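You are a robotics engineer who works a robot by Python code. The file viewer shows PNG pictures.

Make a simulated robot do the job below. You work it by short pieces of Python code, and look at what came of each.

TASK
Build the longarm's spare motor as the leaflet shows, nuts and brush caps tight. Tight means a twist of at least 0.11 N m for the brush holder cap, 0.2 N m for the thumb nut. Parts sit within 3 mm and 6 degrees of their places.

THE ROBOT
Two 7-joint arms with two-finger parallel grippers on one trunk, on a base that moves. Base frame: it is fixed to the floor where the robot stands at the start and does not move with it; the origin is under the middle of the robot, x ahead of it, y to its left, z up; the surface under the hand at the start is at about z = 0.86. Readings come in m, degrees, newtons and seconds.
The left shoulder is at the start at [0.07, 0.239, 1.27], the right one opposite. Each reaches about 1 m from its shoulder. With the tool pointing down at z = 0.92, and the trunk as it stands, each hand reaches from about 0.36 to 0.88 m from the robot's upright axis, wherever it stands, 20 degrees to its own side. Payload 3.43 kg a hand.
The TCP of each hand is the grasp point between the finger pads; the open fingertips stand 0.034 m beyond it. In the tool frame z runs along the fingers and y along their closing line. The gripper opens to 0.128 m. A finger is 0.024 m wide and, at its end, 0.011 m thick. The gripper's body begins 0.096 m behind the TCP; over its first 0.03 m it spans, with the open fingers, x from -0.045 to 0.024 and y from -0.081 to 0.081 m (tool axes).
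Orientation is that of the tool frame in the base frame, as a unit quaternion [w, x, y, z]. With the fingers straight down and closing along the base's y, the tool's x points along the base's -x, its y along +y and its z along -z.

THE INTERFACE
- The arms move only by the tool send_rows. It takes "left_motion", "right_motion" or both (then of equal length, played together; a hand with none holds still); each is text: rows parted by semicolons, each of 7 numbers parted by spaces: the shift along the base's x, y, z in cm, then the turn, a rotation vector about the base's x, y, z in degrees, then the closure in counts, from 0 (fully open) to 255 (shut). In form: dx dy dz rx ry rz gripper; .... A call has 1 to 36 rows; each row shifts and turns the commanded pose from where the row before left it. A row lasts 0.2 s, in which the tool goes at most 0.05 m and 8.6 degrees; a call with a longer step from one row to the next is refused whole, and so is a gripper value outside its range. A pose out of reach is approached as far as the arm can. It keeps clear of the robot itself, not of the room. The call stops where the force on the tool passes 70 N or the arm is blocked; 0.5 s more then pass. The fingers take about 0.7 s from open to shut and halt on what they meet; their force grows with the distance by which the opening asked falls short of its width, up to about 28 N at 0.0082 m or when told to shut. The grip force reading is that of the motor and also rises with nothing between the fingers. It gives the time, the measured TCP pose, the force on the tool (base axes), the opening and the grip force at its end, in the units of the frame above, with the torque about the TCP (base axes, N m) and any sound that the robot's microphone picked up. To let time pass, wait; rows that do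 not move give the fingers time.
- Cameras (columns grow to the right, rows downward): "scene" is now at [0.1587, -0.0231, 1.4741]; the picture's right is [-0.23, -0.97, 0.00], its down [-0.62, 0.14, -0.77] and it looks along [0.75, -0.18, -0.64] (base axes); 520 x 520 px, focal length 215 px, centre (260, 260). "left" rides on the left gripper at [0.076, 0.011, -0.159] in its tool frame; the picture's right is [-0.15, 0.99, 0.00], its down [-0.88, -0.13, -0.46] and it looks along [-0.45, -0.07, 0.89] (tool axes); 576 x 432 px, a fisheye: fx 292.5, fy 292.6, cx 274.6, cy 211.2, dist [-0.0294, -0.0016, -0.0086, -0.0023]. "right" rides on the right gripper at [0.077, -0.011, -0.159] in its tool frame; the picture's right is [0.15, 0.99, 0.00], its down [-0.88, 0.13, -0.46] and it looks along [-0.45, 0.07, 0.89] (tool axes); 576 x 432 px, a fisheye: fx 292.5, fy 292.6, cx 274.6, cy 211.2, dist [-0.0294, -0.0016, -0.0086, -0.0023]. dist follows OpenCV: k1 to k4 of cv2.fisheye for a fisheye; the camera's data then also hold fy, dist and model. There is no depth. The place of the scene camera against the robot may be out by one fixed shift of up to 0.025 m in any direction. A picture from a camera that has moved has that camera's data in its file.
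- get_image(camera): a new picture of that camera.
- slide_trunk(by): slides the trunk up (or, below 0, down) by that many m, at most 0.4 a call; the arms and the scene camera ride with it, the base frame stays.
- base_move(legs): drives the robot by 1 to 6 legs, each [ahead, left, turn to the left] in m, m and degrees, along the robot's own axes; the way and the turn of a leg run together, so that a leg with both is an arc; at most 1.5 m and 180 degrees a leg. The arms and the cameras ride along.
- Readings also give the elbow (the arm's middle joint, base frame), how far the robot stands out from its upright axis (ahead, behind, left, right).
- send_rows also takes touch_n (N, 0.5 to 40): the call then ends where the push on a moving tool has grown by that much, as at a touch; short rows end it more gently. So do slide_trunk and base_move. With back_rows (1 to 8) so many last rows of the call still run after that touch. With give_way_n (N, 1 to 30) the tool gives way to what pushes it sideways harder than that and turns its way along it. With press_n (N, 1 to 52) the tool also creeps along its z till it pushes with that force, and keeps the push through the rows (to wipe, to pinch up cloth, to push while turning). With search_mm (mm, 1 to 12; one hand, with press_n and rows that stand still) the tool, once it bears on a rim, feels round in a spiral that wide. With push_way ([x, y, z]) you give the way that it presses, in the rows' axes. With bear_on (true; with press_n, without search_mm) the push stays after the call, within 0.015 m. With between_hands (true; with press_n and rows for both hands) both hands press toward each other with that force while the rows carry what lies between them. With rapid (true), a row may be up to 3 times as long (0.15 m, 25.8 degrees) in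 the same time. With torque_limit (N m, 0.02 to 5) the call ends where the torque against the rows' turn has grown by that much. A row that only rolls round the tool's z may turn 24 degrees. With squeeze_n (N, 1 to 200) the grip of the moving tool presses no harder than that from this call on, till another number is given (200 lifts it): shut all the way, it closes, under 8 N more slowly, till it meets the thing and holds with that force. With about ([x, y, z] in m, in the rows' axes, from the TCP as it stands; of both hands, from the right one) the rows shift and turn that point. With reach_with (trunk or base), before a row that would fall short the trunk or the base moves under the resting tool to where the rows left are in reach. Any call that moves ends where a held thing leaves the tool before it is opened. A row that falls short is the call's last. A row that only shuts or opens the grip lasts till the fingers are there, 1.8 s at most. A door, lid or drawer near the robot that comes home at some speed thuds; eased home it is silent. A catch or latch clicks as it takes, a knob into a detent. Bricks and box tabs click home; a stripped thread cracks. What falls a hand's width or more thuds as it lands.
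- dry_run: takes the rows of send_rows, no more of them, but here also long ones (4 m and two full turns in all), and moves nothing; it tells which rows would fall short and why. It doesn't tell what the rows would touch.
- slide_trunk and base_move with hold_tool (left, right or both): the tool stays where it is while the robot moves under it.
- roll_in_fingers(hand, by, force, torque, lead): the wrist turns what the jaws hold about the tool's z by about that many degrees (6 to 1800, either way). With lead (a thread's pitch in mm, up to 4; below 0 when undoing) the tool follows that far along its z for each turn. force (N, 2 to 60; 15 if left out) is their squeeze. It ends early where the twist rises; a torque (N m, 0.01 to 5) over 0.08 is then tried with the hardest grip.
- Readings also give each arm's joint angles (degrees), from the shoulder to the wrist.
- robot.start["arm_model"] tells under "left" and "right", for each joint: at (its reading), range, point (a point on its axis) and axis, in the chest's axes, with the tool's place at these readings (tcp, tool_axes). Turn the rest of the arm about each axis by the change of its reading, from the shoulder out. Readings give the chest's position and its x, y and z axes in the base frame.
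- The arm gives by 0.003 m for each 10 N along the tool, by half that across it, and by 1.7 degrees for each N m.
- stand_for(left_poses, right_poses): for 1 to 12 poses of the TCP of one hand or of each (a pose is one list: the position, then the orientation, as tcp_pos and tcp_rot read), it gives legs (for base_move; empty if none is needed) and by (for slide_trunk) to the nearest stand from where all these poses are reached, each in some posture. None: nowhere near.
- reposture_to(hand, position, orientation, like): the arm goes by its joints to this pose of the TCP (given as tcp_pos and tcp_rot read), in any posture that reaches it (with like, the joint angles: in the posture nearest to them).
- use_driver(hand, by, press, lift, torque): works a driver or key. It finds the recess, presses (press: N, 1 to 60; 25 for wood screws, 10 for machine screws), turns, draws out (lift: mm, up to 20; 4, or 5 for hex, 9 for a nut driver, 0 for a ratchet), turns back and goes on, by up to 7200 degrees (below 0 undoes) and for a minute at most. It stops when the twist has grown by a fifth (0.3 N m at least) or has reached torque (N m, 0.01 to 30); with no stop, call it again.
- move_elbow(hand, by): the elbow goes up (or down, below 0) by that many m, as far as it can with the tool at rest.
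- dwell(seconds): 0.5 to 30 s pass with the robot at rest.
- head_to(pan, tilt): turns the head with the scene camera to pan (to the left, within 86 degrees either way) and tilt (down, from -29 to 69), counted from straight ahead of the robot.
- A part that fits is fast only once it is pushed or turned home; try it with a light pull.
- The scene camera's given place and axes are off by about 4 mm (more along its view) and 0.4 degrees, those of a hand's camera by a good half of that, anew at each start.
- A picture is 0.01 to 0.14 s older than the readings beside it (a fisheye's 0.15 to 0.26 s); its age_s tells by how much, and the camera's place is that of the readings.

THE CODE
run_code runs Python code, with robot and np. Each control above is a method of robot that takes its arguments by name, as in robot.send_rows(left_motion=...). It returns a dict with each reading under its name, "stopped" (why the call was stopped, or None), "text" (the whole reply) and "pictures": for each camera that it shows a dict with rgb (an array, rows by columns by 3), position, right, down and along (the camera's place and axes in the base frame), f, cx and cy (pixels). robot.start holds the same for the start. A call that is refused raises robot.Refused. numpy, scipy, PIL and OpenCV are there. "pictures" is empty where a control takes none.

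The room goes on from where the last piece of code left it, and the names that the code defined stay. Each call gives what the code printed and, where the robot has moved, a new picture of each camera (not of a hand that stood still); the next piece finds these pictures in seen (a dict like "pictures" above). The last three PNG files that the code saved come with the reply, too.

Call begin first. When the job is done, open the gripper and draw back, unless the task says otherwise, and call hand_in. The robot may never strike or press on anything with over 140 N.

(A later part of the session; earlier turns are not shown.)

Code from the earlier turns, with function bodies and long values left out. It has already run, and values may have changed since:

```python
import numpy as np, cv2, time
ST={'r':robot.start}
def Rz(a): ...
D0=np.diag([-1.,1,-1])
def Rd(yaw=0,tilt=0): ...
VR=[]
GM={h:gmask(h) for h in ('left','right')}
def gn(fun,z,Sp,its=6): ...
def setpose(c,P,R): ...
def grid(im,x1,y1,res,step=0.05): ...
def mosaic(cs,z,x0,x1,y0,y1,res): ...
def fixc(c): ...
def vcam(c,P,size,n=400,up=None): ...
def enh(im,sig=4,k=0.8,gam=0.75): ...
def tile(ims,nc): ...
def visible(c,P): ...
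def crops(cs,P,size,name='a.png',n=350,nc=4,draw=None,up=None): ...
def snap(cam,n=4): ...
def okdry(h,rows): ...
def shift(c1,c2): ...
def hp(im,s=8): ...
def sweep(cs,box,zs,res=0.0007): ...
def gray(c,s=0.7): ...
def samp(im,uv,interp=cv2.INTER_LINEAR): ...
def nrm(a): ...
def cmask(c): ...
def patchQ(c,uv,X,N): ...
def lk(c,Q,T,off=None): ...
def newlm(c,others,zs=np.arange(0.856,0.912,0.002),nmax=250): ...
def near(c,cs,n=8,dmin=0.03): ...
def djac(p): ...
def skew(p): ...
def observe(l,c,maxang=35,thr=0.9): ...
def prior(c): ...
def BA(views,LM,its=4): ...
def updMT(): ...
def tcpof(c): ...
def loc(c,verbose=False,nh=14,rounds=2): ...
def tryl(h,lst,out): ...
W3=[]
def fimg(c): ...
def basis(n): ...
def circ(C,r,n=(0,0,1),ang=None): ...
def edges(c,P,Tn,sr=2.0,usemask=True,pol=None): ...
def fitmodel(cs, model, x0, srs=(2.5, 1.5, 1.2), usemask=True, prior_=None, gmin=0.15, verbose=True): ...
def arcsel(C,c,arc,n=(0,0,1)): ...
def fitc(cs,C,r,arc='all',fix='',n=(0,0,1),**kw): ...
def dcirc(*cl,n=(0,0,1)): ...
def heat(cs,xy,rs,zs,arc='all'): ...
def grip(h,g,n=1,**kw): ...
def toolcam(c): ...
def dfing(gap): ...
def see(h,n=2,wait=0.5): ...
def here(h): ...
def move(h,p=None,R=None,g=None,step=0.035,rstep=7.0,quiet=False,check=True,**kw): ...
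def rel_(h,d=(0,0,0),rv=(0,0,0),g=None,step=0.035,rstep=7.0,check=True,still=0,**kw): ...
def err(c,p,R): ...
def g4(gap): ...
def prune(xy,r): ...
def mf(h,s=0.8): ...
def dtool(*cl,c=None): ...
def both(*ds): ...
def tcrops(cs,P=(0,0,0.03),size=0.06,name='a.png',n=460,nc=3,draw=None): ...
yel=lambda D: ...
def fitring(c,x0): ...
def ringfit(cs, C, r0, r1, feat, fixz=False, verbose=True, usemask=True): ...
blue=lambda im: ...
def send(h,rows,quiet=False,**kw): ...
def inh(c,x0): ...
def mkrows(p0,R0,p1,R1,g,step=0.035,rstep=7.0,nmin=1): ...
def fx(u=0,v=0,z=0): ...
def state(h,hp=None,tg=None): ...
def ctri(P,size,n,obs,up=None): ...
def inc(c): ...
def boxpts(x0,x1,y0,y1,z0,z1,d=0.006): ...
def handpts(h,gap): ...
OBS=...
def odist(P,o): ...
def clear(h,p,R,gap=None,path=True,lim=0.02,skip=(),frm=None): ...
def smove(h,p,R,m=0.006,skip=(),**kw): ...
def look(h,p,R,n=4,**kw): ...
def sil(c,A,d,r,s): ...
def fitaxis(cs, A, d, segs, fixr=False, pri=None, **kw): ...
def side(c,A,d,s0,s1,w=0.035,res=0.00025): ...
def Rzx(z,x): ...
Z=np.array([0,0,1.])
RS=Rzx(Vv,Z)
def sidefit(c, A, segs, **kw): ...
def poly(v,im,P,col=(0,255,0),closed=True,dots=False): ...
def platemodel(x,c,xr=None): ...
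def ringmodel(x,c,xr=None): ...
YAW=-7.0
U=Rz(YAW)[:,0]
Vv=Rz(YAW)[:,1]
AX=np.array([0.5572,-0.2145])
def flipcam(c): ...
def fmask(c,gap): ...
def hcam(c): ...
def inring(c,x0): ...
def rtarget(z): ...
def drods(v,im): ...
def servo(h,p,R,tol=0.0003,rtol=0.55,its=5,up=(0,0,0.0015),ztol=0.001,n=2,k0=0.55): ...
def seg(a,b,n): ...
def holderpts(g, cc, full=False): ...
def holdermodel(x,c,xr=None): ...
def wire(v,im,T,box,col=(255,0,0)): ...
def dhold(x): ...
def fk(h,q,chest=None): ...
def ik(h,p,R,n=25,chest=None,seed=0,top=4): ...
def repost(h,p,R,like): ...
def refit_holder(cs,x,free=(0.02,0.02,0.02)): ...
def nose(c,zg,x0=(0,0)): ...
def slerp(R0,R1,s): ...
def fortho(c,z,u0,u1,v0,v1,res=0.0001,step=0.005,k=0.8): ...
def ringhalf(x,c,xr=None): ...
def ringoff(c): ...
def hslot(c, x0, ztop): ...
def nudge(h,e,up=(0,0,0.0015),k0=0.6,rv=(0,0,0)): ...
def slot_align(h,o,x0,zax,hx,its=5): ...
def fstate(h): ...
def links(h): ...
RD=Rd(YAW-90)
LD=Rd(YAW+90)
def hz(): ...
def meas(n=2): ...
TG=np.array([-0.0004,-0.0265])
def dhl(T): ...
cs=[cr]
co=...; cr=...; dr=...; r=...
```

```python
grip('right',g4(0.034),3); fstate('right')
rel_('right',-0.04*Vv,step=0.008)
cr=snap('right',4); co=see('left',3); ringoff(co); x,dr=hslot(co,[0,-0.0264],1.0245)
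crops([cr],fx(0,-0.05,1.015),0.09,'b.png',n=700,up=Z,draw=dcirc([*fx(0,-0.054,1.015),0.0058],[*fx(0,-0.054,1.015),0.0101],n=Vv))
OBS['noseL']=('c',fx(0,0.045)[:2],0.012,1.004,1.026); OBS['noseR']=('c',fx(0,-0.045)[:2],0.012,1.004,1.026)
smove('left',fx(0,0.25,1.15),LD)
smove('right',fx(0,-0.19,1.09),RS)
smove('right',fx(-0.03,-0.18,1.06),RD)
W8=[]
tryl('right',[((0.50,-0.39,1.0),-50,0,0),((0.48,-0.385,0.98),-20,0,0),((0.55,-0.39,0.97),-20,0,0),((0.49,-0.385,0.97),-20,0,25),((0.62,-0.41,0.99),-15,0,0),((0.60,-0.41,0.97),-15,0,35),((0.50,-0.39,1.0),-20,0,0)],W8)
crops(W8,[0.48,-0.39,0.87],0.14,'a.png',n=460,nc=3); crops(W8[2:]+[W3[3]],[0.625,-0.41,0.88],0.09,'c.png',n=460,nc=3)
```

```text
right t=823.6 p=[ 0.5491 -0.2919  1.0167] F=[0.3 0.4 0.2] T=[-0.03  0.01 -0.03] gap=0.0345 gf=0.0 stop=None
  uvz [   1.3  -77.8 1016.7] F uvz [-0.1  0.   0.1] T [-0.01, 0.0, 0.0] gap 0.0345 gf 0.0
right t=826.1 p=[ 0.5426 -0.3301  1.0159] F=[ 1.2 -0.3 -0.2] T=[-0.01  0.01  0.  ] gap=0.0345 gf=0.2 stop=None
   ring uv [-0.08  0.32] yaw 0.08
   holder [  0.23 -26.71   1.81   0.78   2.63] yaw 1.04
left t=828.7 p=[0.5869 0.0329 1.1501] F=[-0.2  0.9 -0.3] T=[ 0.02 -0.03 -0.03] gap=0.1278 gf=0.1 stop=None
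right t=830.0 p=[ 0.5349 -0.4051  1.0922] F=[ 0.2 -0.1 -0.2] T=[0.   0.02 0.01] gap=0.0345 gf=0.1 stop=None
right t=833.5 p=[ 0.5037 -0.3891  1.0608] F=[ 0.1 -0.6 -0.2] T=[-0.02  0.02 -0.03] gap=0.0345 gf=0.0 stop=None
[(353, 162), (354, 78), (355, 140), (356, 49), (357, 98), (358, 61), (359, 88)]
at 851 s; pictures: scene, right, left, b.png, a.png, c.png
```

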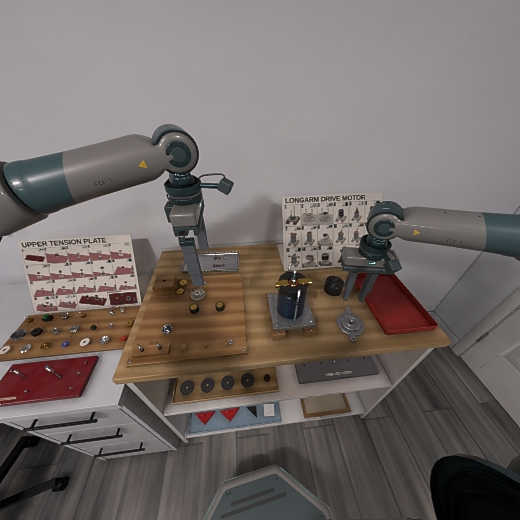

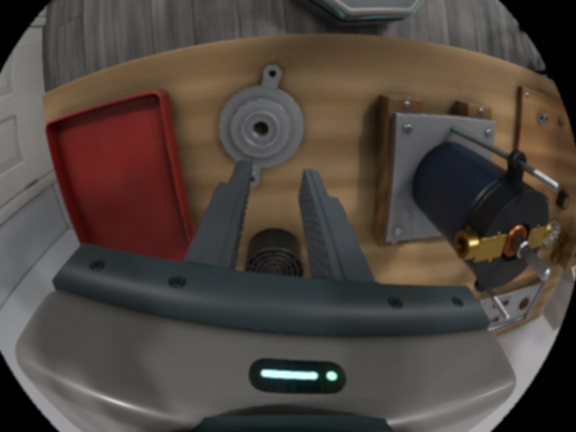

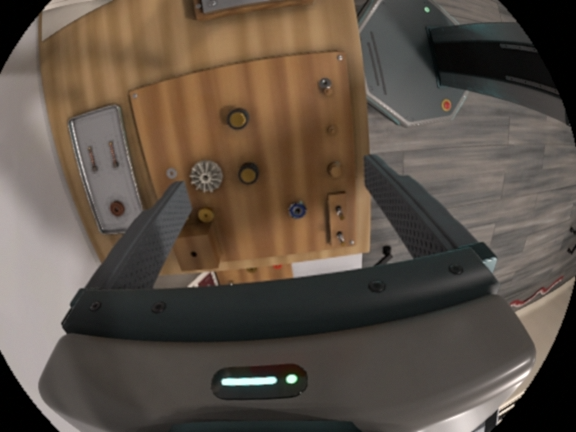

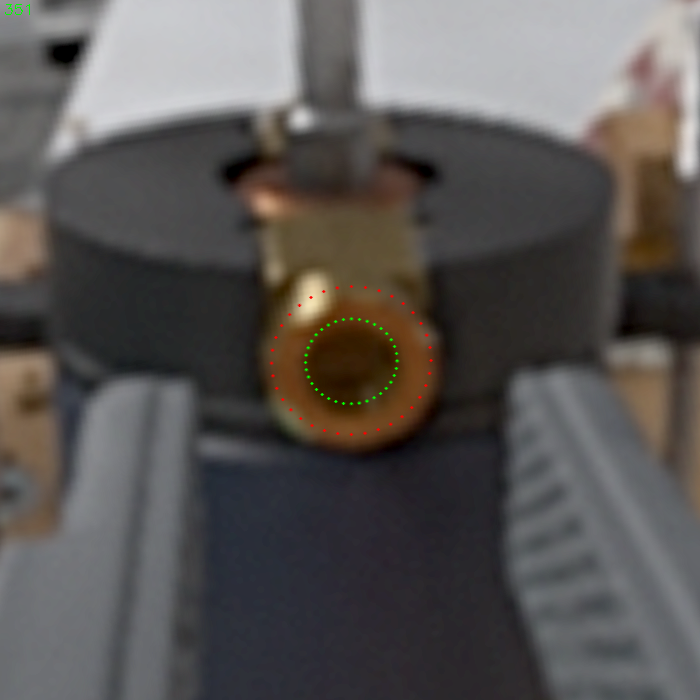

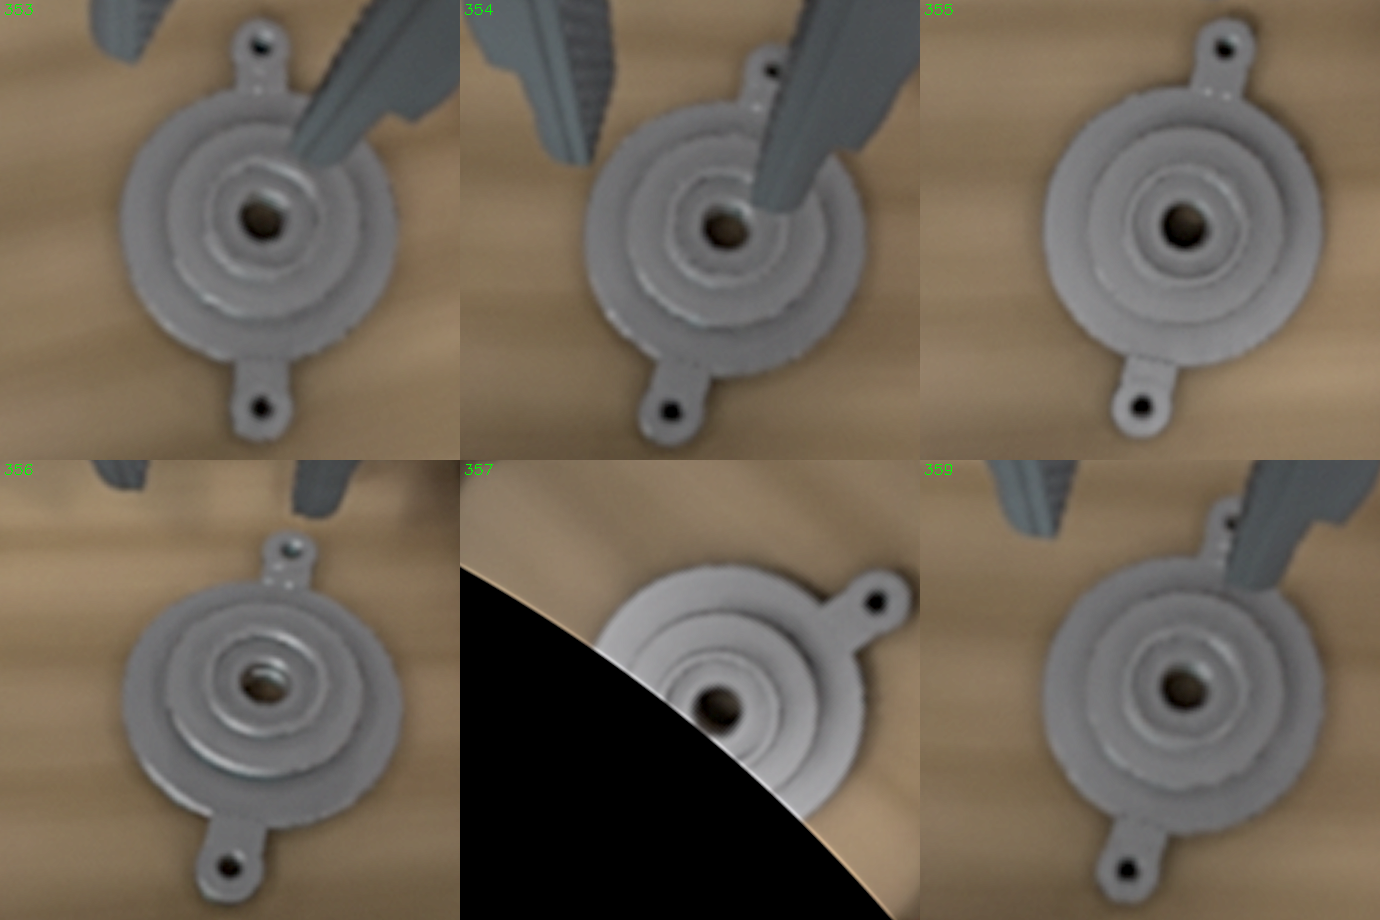

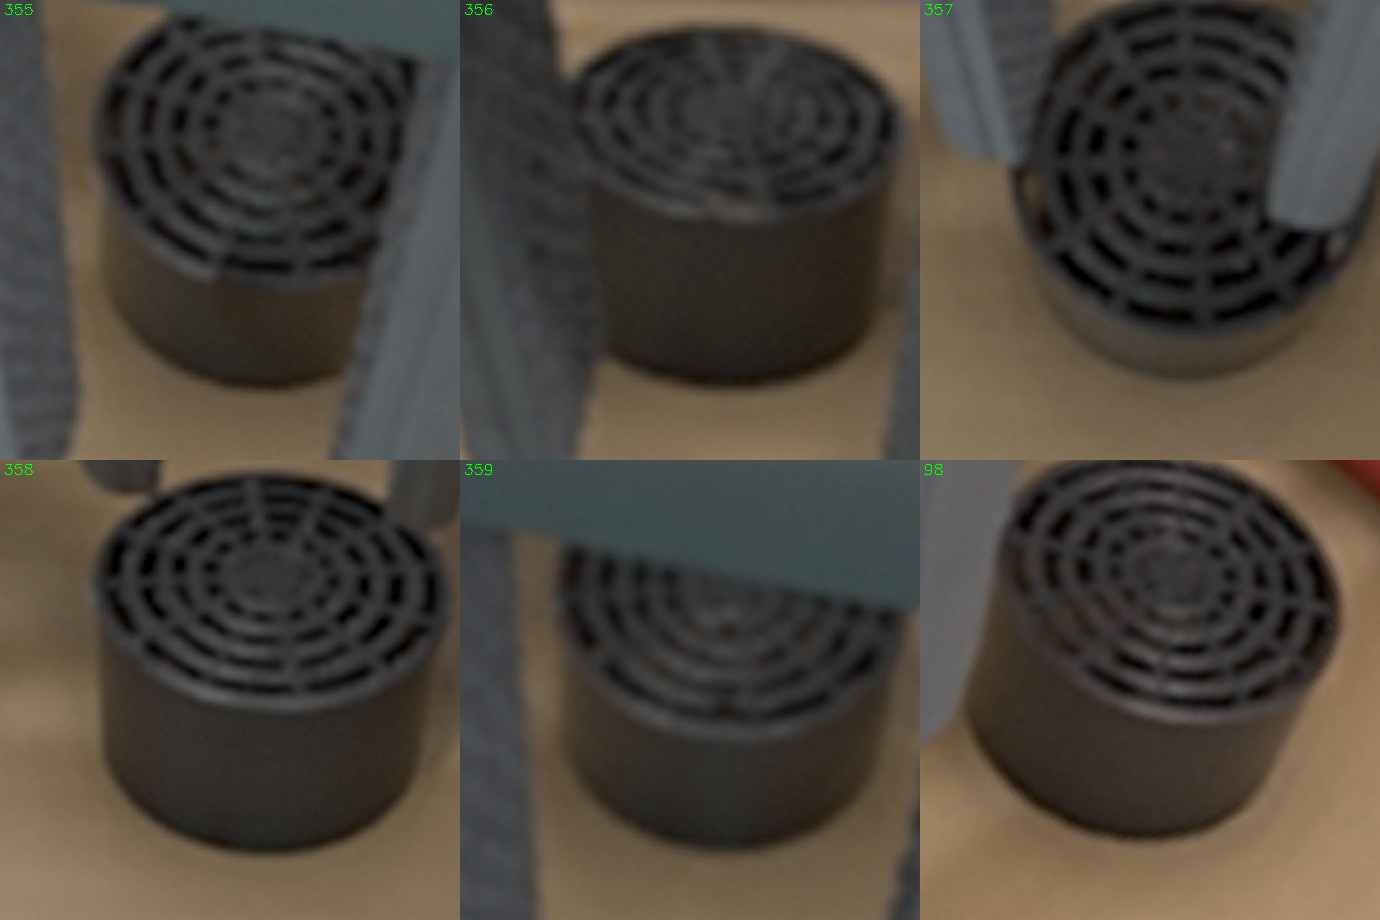

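```python
for c in W8: c['mask']=fmask(c,0.0345)&cv2.dilate(GM['right'],np.ones((1,1),np.uint8))
EV=W8[:4]+W8[6:]+VR[:2]+VR[3:7]+W3[:4]
X=ctri([0.48,-0.39,0.87],0.14,460,[(353,263,219),(354,727,230),(355,1185,226),(356,266,684),(359,1184,689)])
heat(EV,X[:2],np.arange(0.003,0.048,0.00025),np.arange(0.856,0.89,0.0005))
E1=ctri([0.48,-0.39,0.87],0.14,460,[(353,262,408),(354,671,411),(355,1141,406),(356,229,867),(359,1127,869)])
E2=ctri([0.48,-0.39,0.87],0.14,460,[(353,261,45),(354,773,70),(355,1224,48),(356,291,549),(357,876,602)])
print(np.linalg.norm(E2-E1),np.degrees(np.arctan2(*(E2-E1)[1::-1])),(E1+E2)/2)
def bellmodel(x,c,xr=None):
    # cx,cy,yaw/10, z disc, R, z ear, ear r, hole r, z step, R step, z hole, r hole
    Rm=Rz(np.degrees(x[2]*10)); P=[];T=[]
    def arc(a,r,z,u0=0):
        a=np.radians(a); P.append(np.stack([u0+r*np.cos(a),r*np.sin(a),0*a+z],1)); T.append(np.stack([-np.sin(a),np.cos(a),0*a],1))
    arc(np.r_[np.arange(18,163,4),np.arange(198,343,4)],x[4],x[3])
    for k in (-1,1): arc(np.arange(0,360,15),x[7],x[5],k*0.057); arc(np.arange(-100,101,10)+90*(1-k),x[6],x[5],k*0.057)
    arc(np.arange(0,360,8),x[9],x[8]); arc(np.arange(0,360,15),x[11],x[10])
    return np.vstack(P)@Rm.T+[x[0],x[1],0],np.vstack(T)@Rm.T
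xe=fitmodel(EV,bellmodel,[*X[:2],np.arctan2(*(E2-E1)[1::-1])/10,0.865,0.0435,0.865,0.009,0.0032,0.872,0.03,X[2],0.007]); print(np.degrees(xe[2]*10))
crops(EV[:4],[0.48,-0.39,0.87],0.14,'a.png',n=600,nc=2,draw=lambda v,im:poly(v,im,bellmodel(xe,v)[0],dots=True))
```

```text
[ 478.93 -400.82  871.19] [array([0.8, 0.1]), array([-1.6, -1.8]), array([0.4, 0.8]), array([-0.9,  1. ]), array([ 1.4, -0.1])]
[(6.8, 870.5, 1.1), (43.8, 864.0, 0.58), (30.0, 870.0, 0.54), (7.3, 856.5, 0.47), (16.0, 873.0, 0.29)]
[ 427.01 -378.36  866.49] [array([-1. , -0.3]), array([-0.9, -0.4]), array([0.3, 0.5]), array([ 0.2, -0.1]), array([1.3, 0.6])]
[ 531.55 -422.99  867.62] [array([-0.2,  0.3]), array([-0.7, -1.4]), array([ 1.2, -0.1]), array([-0.9,  0.8]), array([0.3, 1. ])]
0.11367468162743188 -23.119288941121987 [ 0.4793 -0.4007  0.8671]
fit [ 479.31 -400.59  -40.27  864.58   43.6   865.76    9.11    2.49  870.36   30.03  871.31    6.6 ] n 3068 / 3495 med 0.25
-23.073683710929398
at 851 s; pictures: a.png
```

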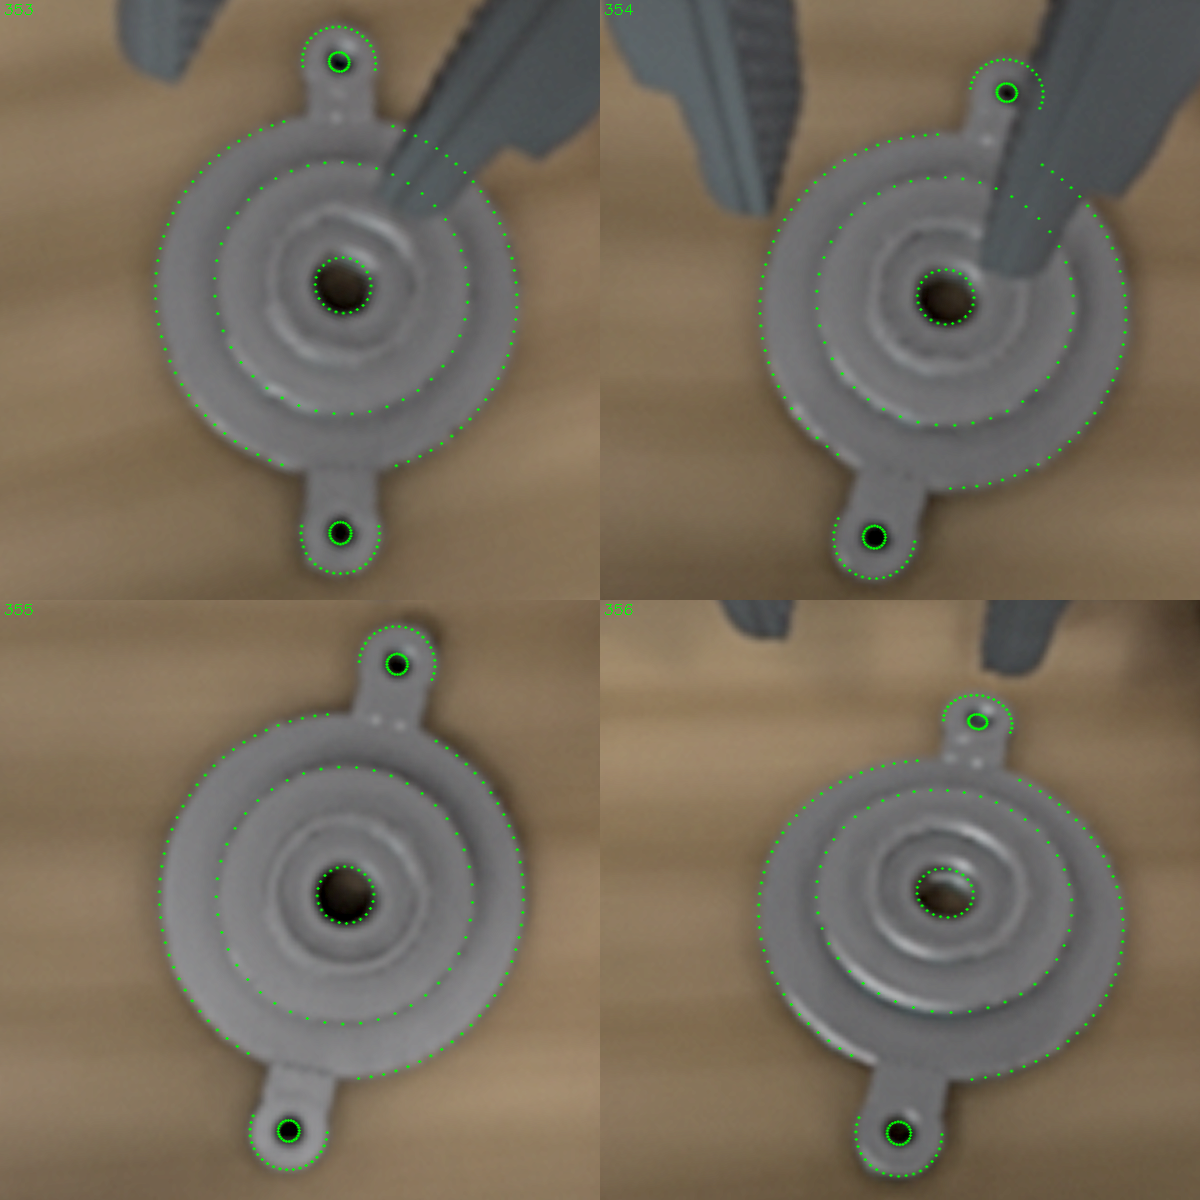

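```python
BE=xe[:2].copy(); by=np.degrees(xe[2]*10); DY=-30; del OBS['bell']
smove('right',[*BE,0.95],Rd(by+DY),g=g4(0.104))
move('right',[*BE,0.912],Rd(by+DY),step=0.01)
c=servo('right',[*BE,0.906],Rd(by+DY),tol=0.0005,its=3)
r=rel_('right',[0,0,-0.008],step=0.003,touch_n=3)
r=rel_('right',[0,0,-0.008],step=0.001,touch_n=2.5)
c=state('right'); print(err(c,[*BE,0.894],Rd(by+DY)))
r=grip('right',255,3,squeeze_n=14)
c0_=state('right'); zg=0.894
def inbell(c,x0,free=0.02):
    x=fitmodel([hcam(c)],bellmodel,x0,prior_=[free,free,free,1e-6,1e-3,1e-6,1e-3,1e-3,1e-6,1e-3,1e-6,1e-3]); print('   yaw',np.degrees(x[2]*10)); return x
x0=xe.copy(); x0[:2]=0; x0[[3,5,8,10]]-=zg; x0[2]=np.radians(-DY)/10
hb=inbell(c0_,x0)
rel_('right',[0,0,0.005],step=0.002); c=state('right'); hb=inbell(c,hb)
send('right',[[0,0,1.0,0,0,0,255],[0,0,-1.0,0,0,0,255]]*3); c=snap('right',3); hb=inbell(c,hb)
crops([hcam(c)],[0,0,-0.025],0.16,n=800,draw=lambda v,im:poly(v,im,bellmodel(hb,v)[0],dots=True))
```

```text
right t=852.4 p=[ 0.4797 -0.4014  0.9514] F=[-0.3 -0.2 -1. ] T=[-0.02  0.02  0.  ] gap=0.1042 gf=0.0 stop=None
right t=853.9 p=[ 0.478  -0.3999  0.9119] F=[-1.  -0.4 -0.4] T=[ 0.01 -0.01  0.01] gap=0.1042 gf=0.2 stop=None
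  servo 360 33 [ 0.81 -0.07 -4.65] [-0.05 -0.07  0.02]
  servo 361 32 [ 0.5   0.6  -0.27] [-0.04 -0.06 -0.02]
  servo 362 31 [ 0.14  0.26 -0.39] [-0.04 -0.06 -0.02]
right t=857.9 p=[ 0.4797 -0.3999  0.8986] F=[ 0.1 -0.4  0.4] T=[ 0.   -0.02 -0.01] gap=0.1042 gf=0.1 stop=None
right t=859.8 p=[ 0.4798 -0.4006  0.8939] F=[-0.2  0.8  1.5] T=[ 0.02 -0.08 -0.03] gap=0.1041 gf=0.1 stop=stopped in row 7 (right hand): the force on the tool changed by as much as was asked; the commanded pose
state 363 p=[ 479.38 -400.16  893.8 ] rd=[ 479.8 -400.5  893.9] F=[-0.  -0.3  0.9] T=[-0.08, 0.01, 0.05] gap=0.1042
(array([-0.0001, -0.0004,  0.0002]), array([ 0.0064, -0.0187, -0.0055]))
right t=862.2 p=[ 0.4801 -0.4006  0.894 ] F=[0.4 0.2 1.7] T=[-0.1   0.03 -0.02] gap=0.0878 gf=14.2 stop=None
state 364 p=[ 479.28 -400.7   893.94] rd=[ 479.4 -400.8  894. ] F=[0.8 0.3 0.6] T=[0.12, -0.17, 0.02] gap=0.0878
fit [  0.19  -0.06  51.93 -29.42  44.23 -28.24   9.57   2.55 -23.64  30.67 -22.69   6.94] n 197 / 233 med 0.25
   yaw 29.751286146659897
right t=864.1 p=[ 0.48   -0.4005  0.8991] F=[ 0.  -0.7 -2. ] T=[ 0.   -0.01  0.01] gap=0.0878 gf=14.0 stop=None
state 365 p=[ 479.58 -400.48  898.41] rd=[ 480.1 -400.7  899.2] F=[ 0.1 -0.3 -1.6] T=[0.0, -0.02, 0.01] gap=0.0878
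fit [  0.2    0.01  52.07 -29.42  44.31 -28.24   9.69   2.72 -23.64  30.7  -22.69   6.68] n 198 / 233 med 0.22
   yaw 29.8343169052073
right t=866.6 p=[ 0.4804 -0.4018  0.8979] F=[ 0.2  0.6 -1.5] T=[0.01 0.01 0.  ] gap=0.0878 gf=14.1 stop=None
fit [  0.19  -0.03  52.07 -29.42  44.31 -28.24   9.7    2.75 -23.64  30.69 -22.69   6.64] n 198 / 233 med 0.22
   yaw 29.836512669683263
at 867 s; pictures: scene, right, a.png
```

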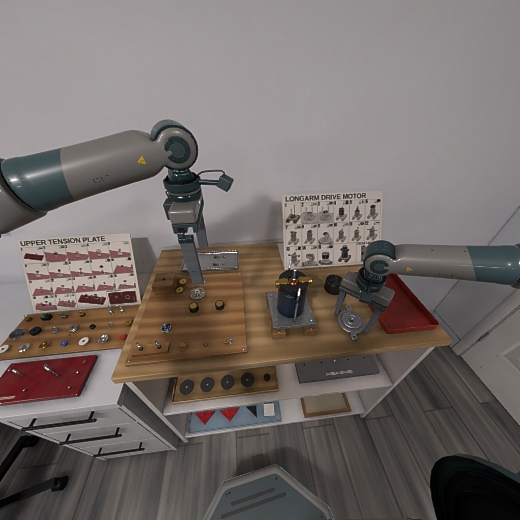

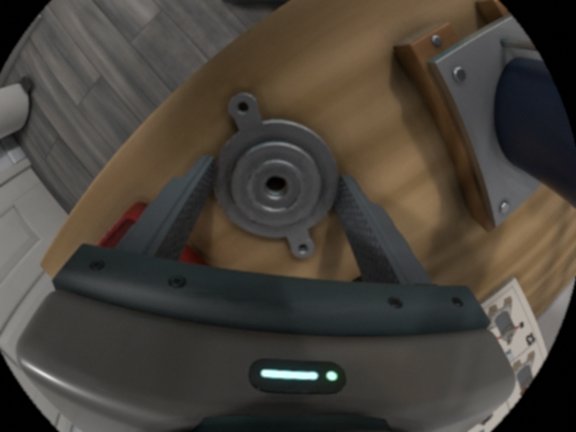

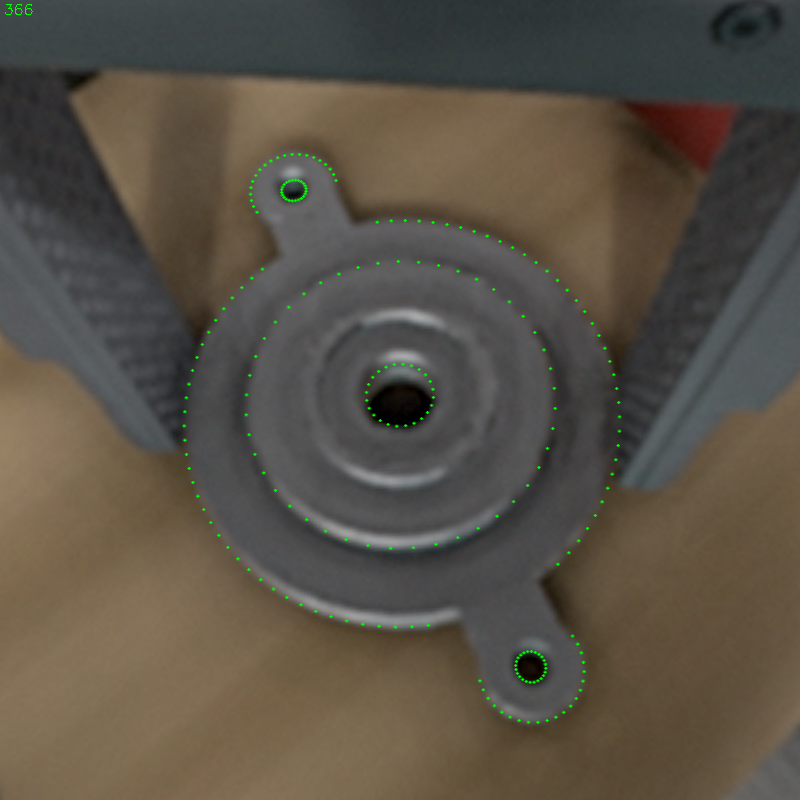

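```python
prune(BE,0.07)
def btarget(z):
    R=Rd(YAW-np.degrees(hb[2]*10)); return fx(0,0,z)-R@D0@[hb[0],hb[1],0],R
move('right',[*BE,1.118],Rd(by+DY),step=0.012); hb=inbell(snap('right',1),hb)
move('right',*btarget(1.118),step=0.012,rstep=3)
c=see('right',3); hb=inbell(c,hb)
c=servo('right',*btarget(1.11),its=3,tol=0.0005)
move('right',*btarget(1.092),step=0.003,touch_n=2.5)
c=servo('right',*btarget(1.0885),its=5,rtol=0.4); hb=inbell(c,hb)
crops([c],fx(0,0,1.06),0.16,'b.png',n=900,draw=both(drods,dcirc([*AX,1.0684,0.005])))
```

```text
right t=871.3 p=[ 0.4784 -0.3991  1.1185] F=[ 0.1  0.7 -1.7] T=[-0.01  0.02  0.02] gap=0.0878 gf=14.3 stop=None
fit [  0.51  -0.08  51.78 -29.42  44.51 -28.24   9.78   3.05 -23.64  30.51 -22.69   7.49] n 200 / 233 med 0.19
   yaw 29.66844111802666
right t=875.6 p=[ 0.5557 -0.214   1.1196] F=[ 0.3 -0.1 -1.4] T=[-0.03  0.06  0.  ] gap=0.0878 gf=14.1 stop=None
fit [  0.25   0.07  52.02 -29.42  44.38 -28.24   9.77   3.61 -23.64  30.55 -22.69   7.4 ] n 190 / 233 med 0.26
   yaw 29.806374074573323
  servo 369 275 [ 0.93 -1.15 -9.1 ] [-0.11  0.04  0.41]
  servo 370 270 [ 0.59 -1.31 -1.07] [-0.18  0.04 -0.1 ]
  servo 371 268 [-0.2   0.18  0.48] [-0.21  0.01 -0.11]
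right t=881.0 p=[ 0.5581 -0.2136  1.0947] F=[-0.3  0.  -1.3] T=[ 0.    0.   -0.01] gap=0.0878 gf=14.1 stop=None
  servo 372 278 [-0.22 -0.24 -4.77] [-0.2  -0.02 -0.13]
  servo 373 288 [0.11 0.45 0.36] [-0.16 -0.01 -0.09]
  servo 374 282 [-0.18 -0.13  0.12] [-0.16  0.   -0.1 ]
fit [  0.22  -0.08  52.74 -29.42  44.32 -28.24   9.37   3.39 -23.64  30.47 -22.69   7.26] n 192 / 233 med 0.2
   yaw 30.21655780056459
at 884 s; pictures: scene, right, b.png
```

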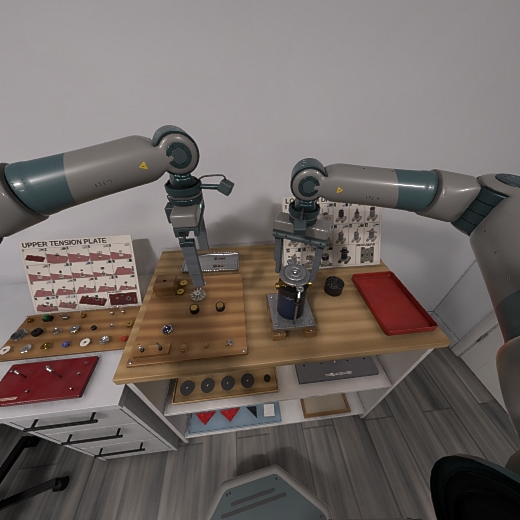

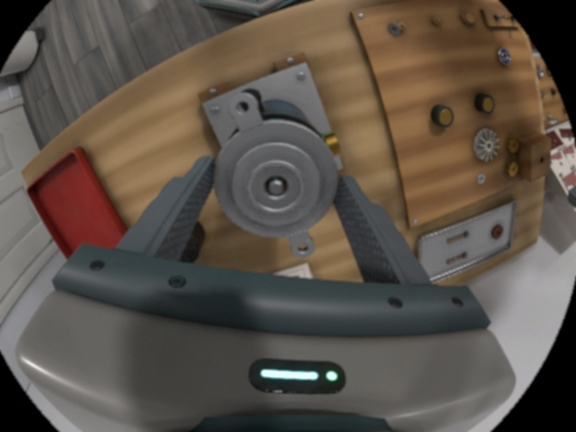

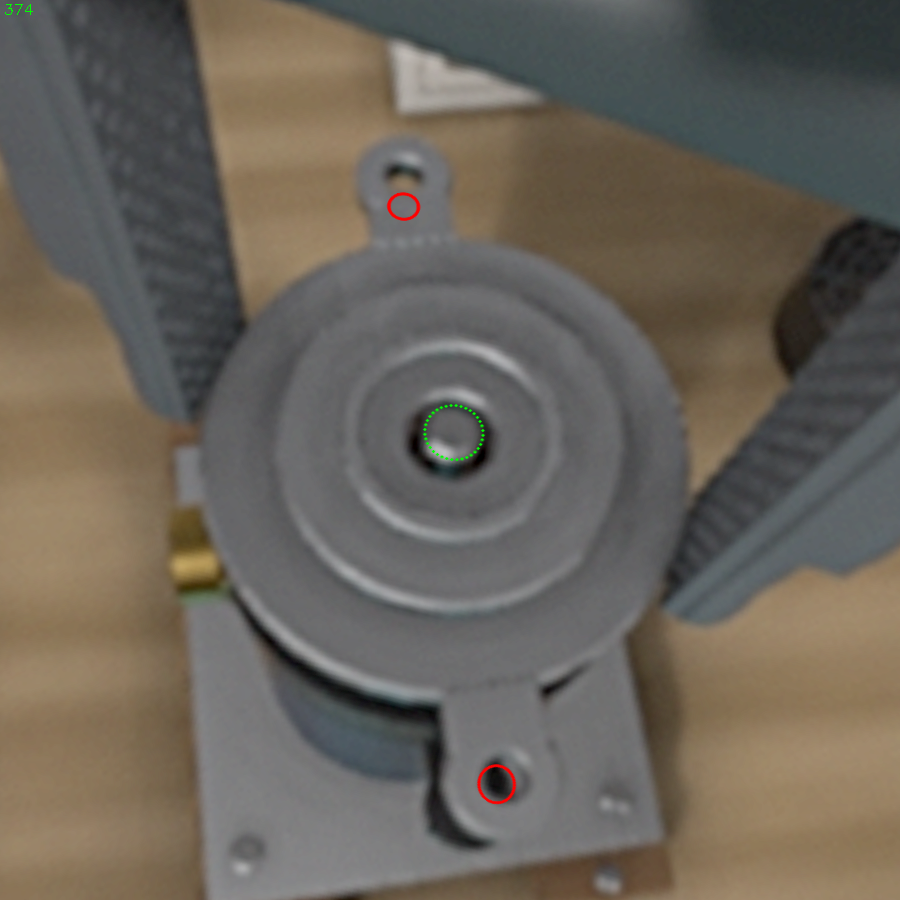

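```python
r=rel_('right',[0,0,-0.012],step=0.001,touch_n=2.5)
c=state('right'); hb2=inbell(c,hb)
crops([c],fx(0,0,1.05),0.16,'b.png',n=800,draw=drods)
```

```text
right t=887.0 p=[ 0.5561 -0.2139  1.0759] F=[ 0.8 -0.9 -1.5] T=[ 0.    0.01 -0.02] gap=0.0878 gf=14.0 stop=None
state 375 p=[ 556.19 -214.48 1075.95] rd=[ 555.9 -213.7 1075.8] F=[ 0.4  0.2 -1.5] T=[-0.01, -0.03, -0.01] gap=0.0878
fit [  0.27   0.07  51.89 -29.42  44.38 -28.24   9.73   4.15 -23.64  30.52 -22.69   7.61] n 181 / 233 med 0.24
   yaw 29.73156456986153
at 888 s; pictures: scene, right, b.png
```

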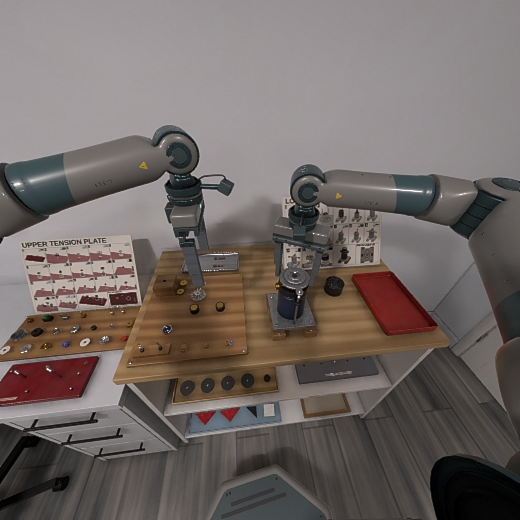

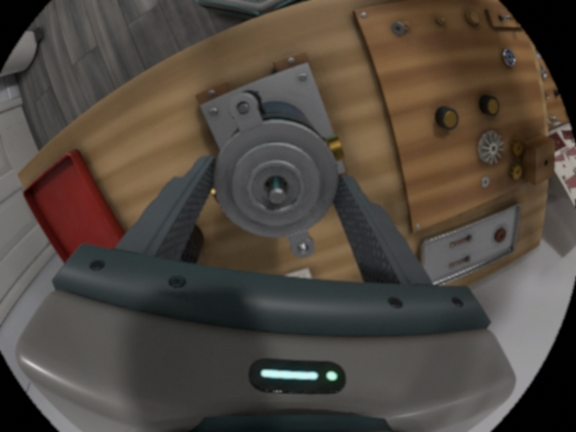

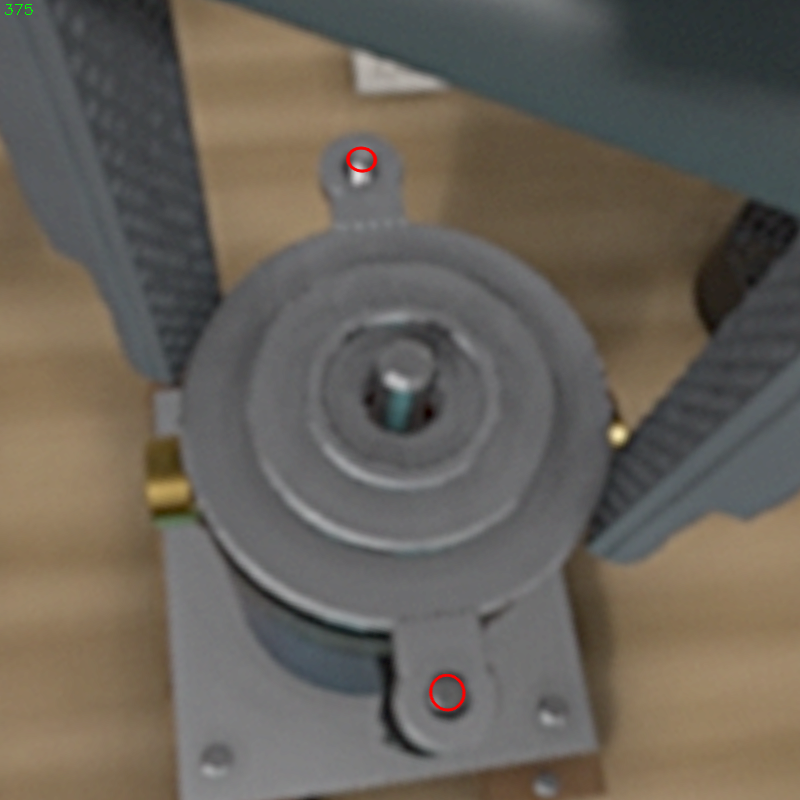

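```python
hb[2]=np.radians(29.85)/10
c=servo('right',*btarget(1.073),its=2)
r=rel_('right',[0,0,-0.009],step=0.001,touch_n=2.5)
assert not r['stopped']
c=servo('right',*btarget(1.0632),its=3,up=(0,0,0.001))
r=rel_('right',[0,0,-0.007],step=0.001,touch_n=3); c=state('right')
r=rel_('right',[0,0,-0.0015],step=0.001); c=state('right'); hb2=inbell(c,hb)
```

```text
servo 376 268 [ 0.89  0.17 -3.02] [-0.2   0.04 -0.14]
  servo 377 266 [ 0.19 -0.32 -0.59] [-0.15  0.04 -0.18]
  servo 378 268 [-0.42  0.04 -0.06] [-0.22  0.01 -0.15]
right t=893.1 p=[ 0.5575 -0.2151  1.0648] F=[-0.6  0.4 -1.2] T=[ 0.    0.03 -0.02] gap=0.0878 gf=13.8 stop=None
  servo 379 264 [-0.25  0.64 -1.38] [-0.22 -0.01 -0.15]
  servo 380 258 [-0.32 -0.03 -0.21] [-0.19  0.05 -0.19]
  servo 381 263 [-0.32 -0.09 -0.15] [-0.19  0.04 -0.19]
  servo 382 266 [0.44 0.43 0.61] [-0.21  0.05 -0.14]
right t=898.8 p=[ 0.557  -0.2145  1.0602] F=[-1.3 -0.1  1.1] T=[ 0.03 -0.03 -0.01] gap=0.0878 gf=13.8 stop=stopped in row 6 (right hand): the force on the tool changed by as much as was asked; the commanded pos
state 383 p=[ 557.1  -214.03 1060.47] rd=[ 557.  -214.5 1060.2] F=[-0.  -0.   0.6] T=[0.0, -0.02, -0.03] gap=0.0878
right t=900.2 p=[ 0.5569 -0.2146  1.0602] F=[1.4 0.7 1.6] T=[ 0.06 -0.1   0.  ] gap=0.0878 gf=14.2 stop=None
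state 384 p=[ 556.51 -214.4  1060.61] rd=[ 556.6 -215.8 1060.9] F=[0.8 0.1 2.4] T=[0.07, -0.05, 0.0] gap=0.0878
fit [  0.25   0.02  51.72 -29.42  44.34 -28.24   9.41   2.31 -23.64  30.48 -22.69   7.76] n 169 / 233 med 0.18
   yaw 29.631340316407126
at 901 s; pictures: scene, right
```

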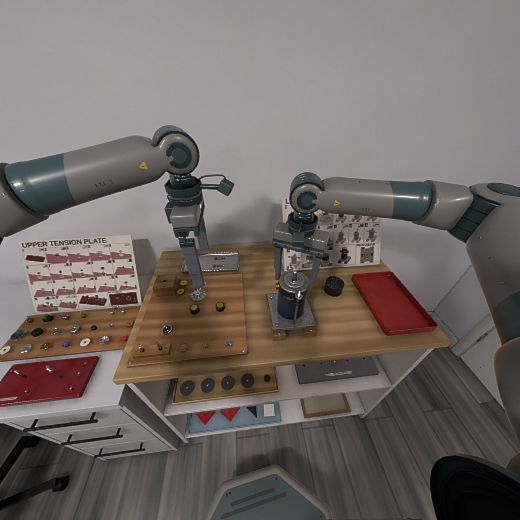

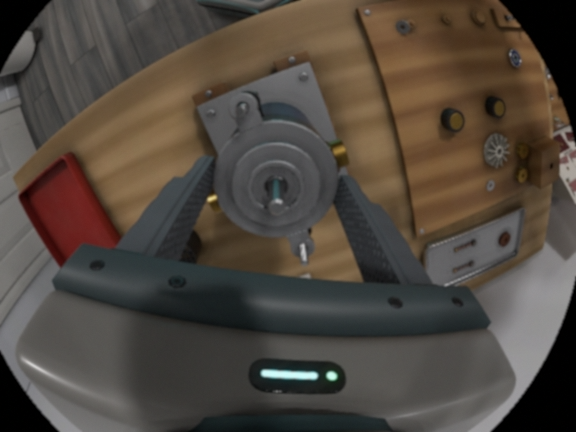

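```python
grip('right',g4(0.106),3)
rel_('right',[0,0,0.07],step=0.012)
OBS['ring']=('c',AX,0.044,0.9,1.033); OBS['step']=('c',AX,0.03,0.9,1.042); OBS['earF']=('c',fx(0.057)[:2],0.0095,0.99,1.033); OBS['earN']=('c',fx(-0.057)[:2],0.0095,0.99,1.033)
smove('right',fx(0,-0.16,1.13),RD)
smove('right',fx(0,-0.13,1.02),RS,g=0); cr=see('right',4)
smove('left',fx(0,0.2,1.15),Rd(YAW+30)); print(ST['r']['left_joint angles'])
smove('left',fx(0,0.2,1.15),Rd(YAW)); print(ST['r']['left_joint angles'])
smove('left',fx(0,0.0,1.13),Rd(YAW)); print(ST['r']['left_joint angles'])
W9=[look('left',fx(0,0,1.115),Rd(YAW)),look('left',fx(0.07,0,1.11),Rd(YAW)),look('left',fx(0,0,1.12),Rd(YAW,25)),look('left',fx(0,0.0,1.115),Rd(YAW+50))]
x0=xe.copy(); x0[:2]=AX; x0[[3,5,8,10]]+=1.0265-0.86; x0[2]=np.radians(YAW)/10
xb=fitmodel(W9,bellmodel,x0); print(np.degrees(xb[2]*10))
heat(W9,xb[:2],np.arange(0.003,0.048,0.00025),np.arange(1.025,1.05,0.0005))
st=fitc(W9,[*AX,1.0684],0.005); pk=fitc(W9,[*xb[:2],1.041],0.0155)
crops(W9,fx(0,0,1.04),0.09,n=560,nc=2,draw=dcirc(st,pk)); crops([cr],fx(0,0,1.03),0.15,'b.png',n=900,up=Z)
```

```text
right t=902.8 p=[ 0.5558 -0.2145  1.0623] F=[-0.4  0.3  0.3] T=[ 0.02 -0.01 -0.03] gap=0.1058 gf=0.1 stop=None
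right t=904.4 p=[ 0.5569 -0.2127  1.1306] F=[-0.7  0.   0.8] T=[ 0.03 -0.01 -0.01] gap=0.1058 gf=0.0 stop=None
right t=907.3 p=[ 0.5373 -0.376   1.1272] F=[-0.4  0.1 -0.3] T=[0.03 0.02 0.01] gap=0.1058 gf=0.0 stop=None
right t=910.8 p=[ 0.5409 -0.3416  1.0216] F=[-0.2 -0.2 -0.3] T=[-0.02 -0.02 -0.02] gap=0.1278 gf=0.0 stop=None
left t=913.9 p=[ 0.5816 -0.0176  1.1504] F=[-0.2  0.2 -1. ] T=[ 0.   -0.02  0.  ] gap=0.1278 gf=0.1 stop=None
[95.7, 13.2, -80.2, 93.3, -84.1, 100.7, -75.8]
left t=915.8 p=[ 0.5809 -0.0152  1.1501] F=[ 0.2  0.2 -0.1] T=[ 0.   -0.01  0.03] gap=0.1278 gf=0.1 stop=None
[97.7, 13.6, -82.5, 93.1, -81.9, 98.9, -106.1]
left t=917.9 p=[ 0.5567 -0.2145  1.1294] F=[-0.1 -0.2  0.4] T=[ 0.01 -0.03  0.  ] gap=0.1278 gf=0.1 stop=None
[97.4, -12.2, -84.2, 70.0, -84.7, 96.2, -104.4]
fit [ 556.86 -214.82  -11.4  1031.5    44.03 1032.57    9.43    3.08 1037.59   30.34 1038.14    7.79] n 740 / 932 med 0.28
-6.53391932457016
[(8.3, 1039.0, 0.81), (44.0, 1031.5, 0.62), (16.3, 1041.0, 0.61), (30.3, 1037.0, 0.59), (29.3, 1040.0, 0.43), (16.5, 1036.5, 0.38), (5.3, 1025.0, 0.26), (8.3, 1026.0, 0.25)]
fit [ 557.2  -213.98 1068.59    5.15] n 243 / 288 med 0.17
fit [ 557.12 -214.94 1041.1    16.26] n 228 / 288 med 0.19
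at 926 s; pictures: scene, right, left, a.png, b.png
```

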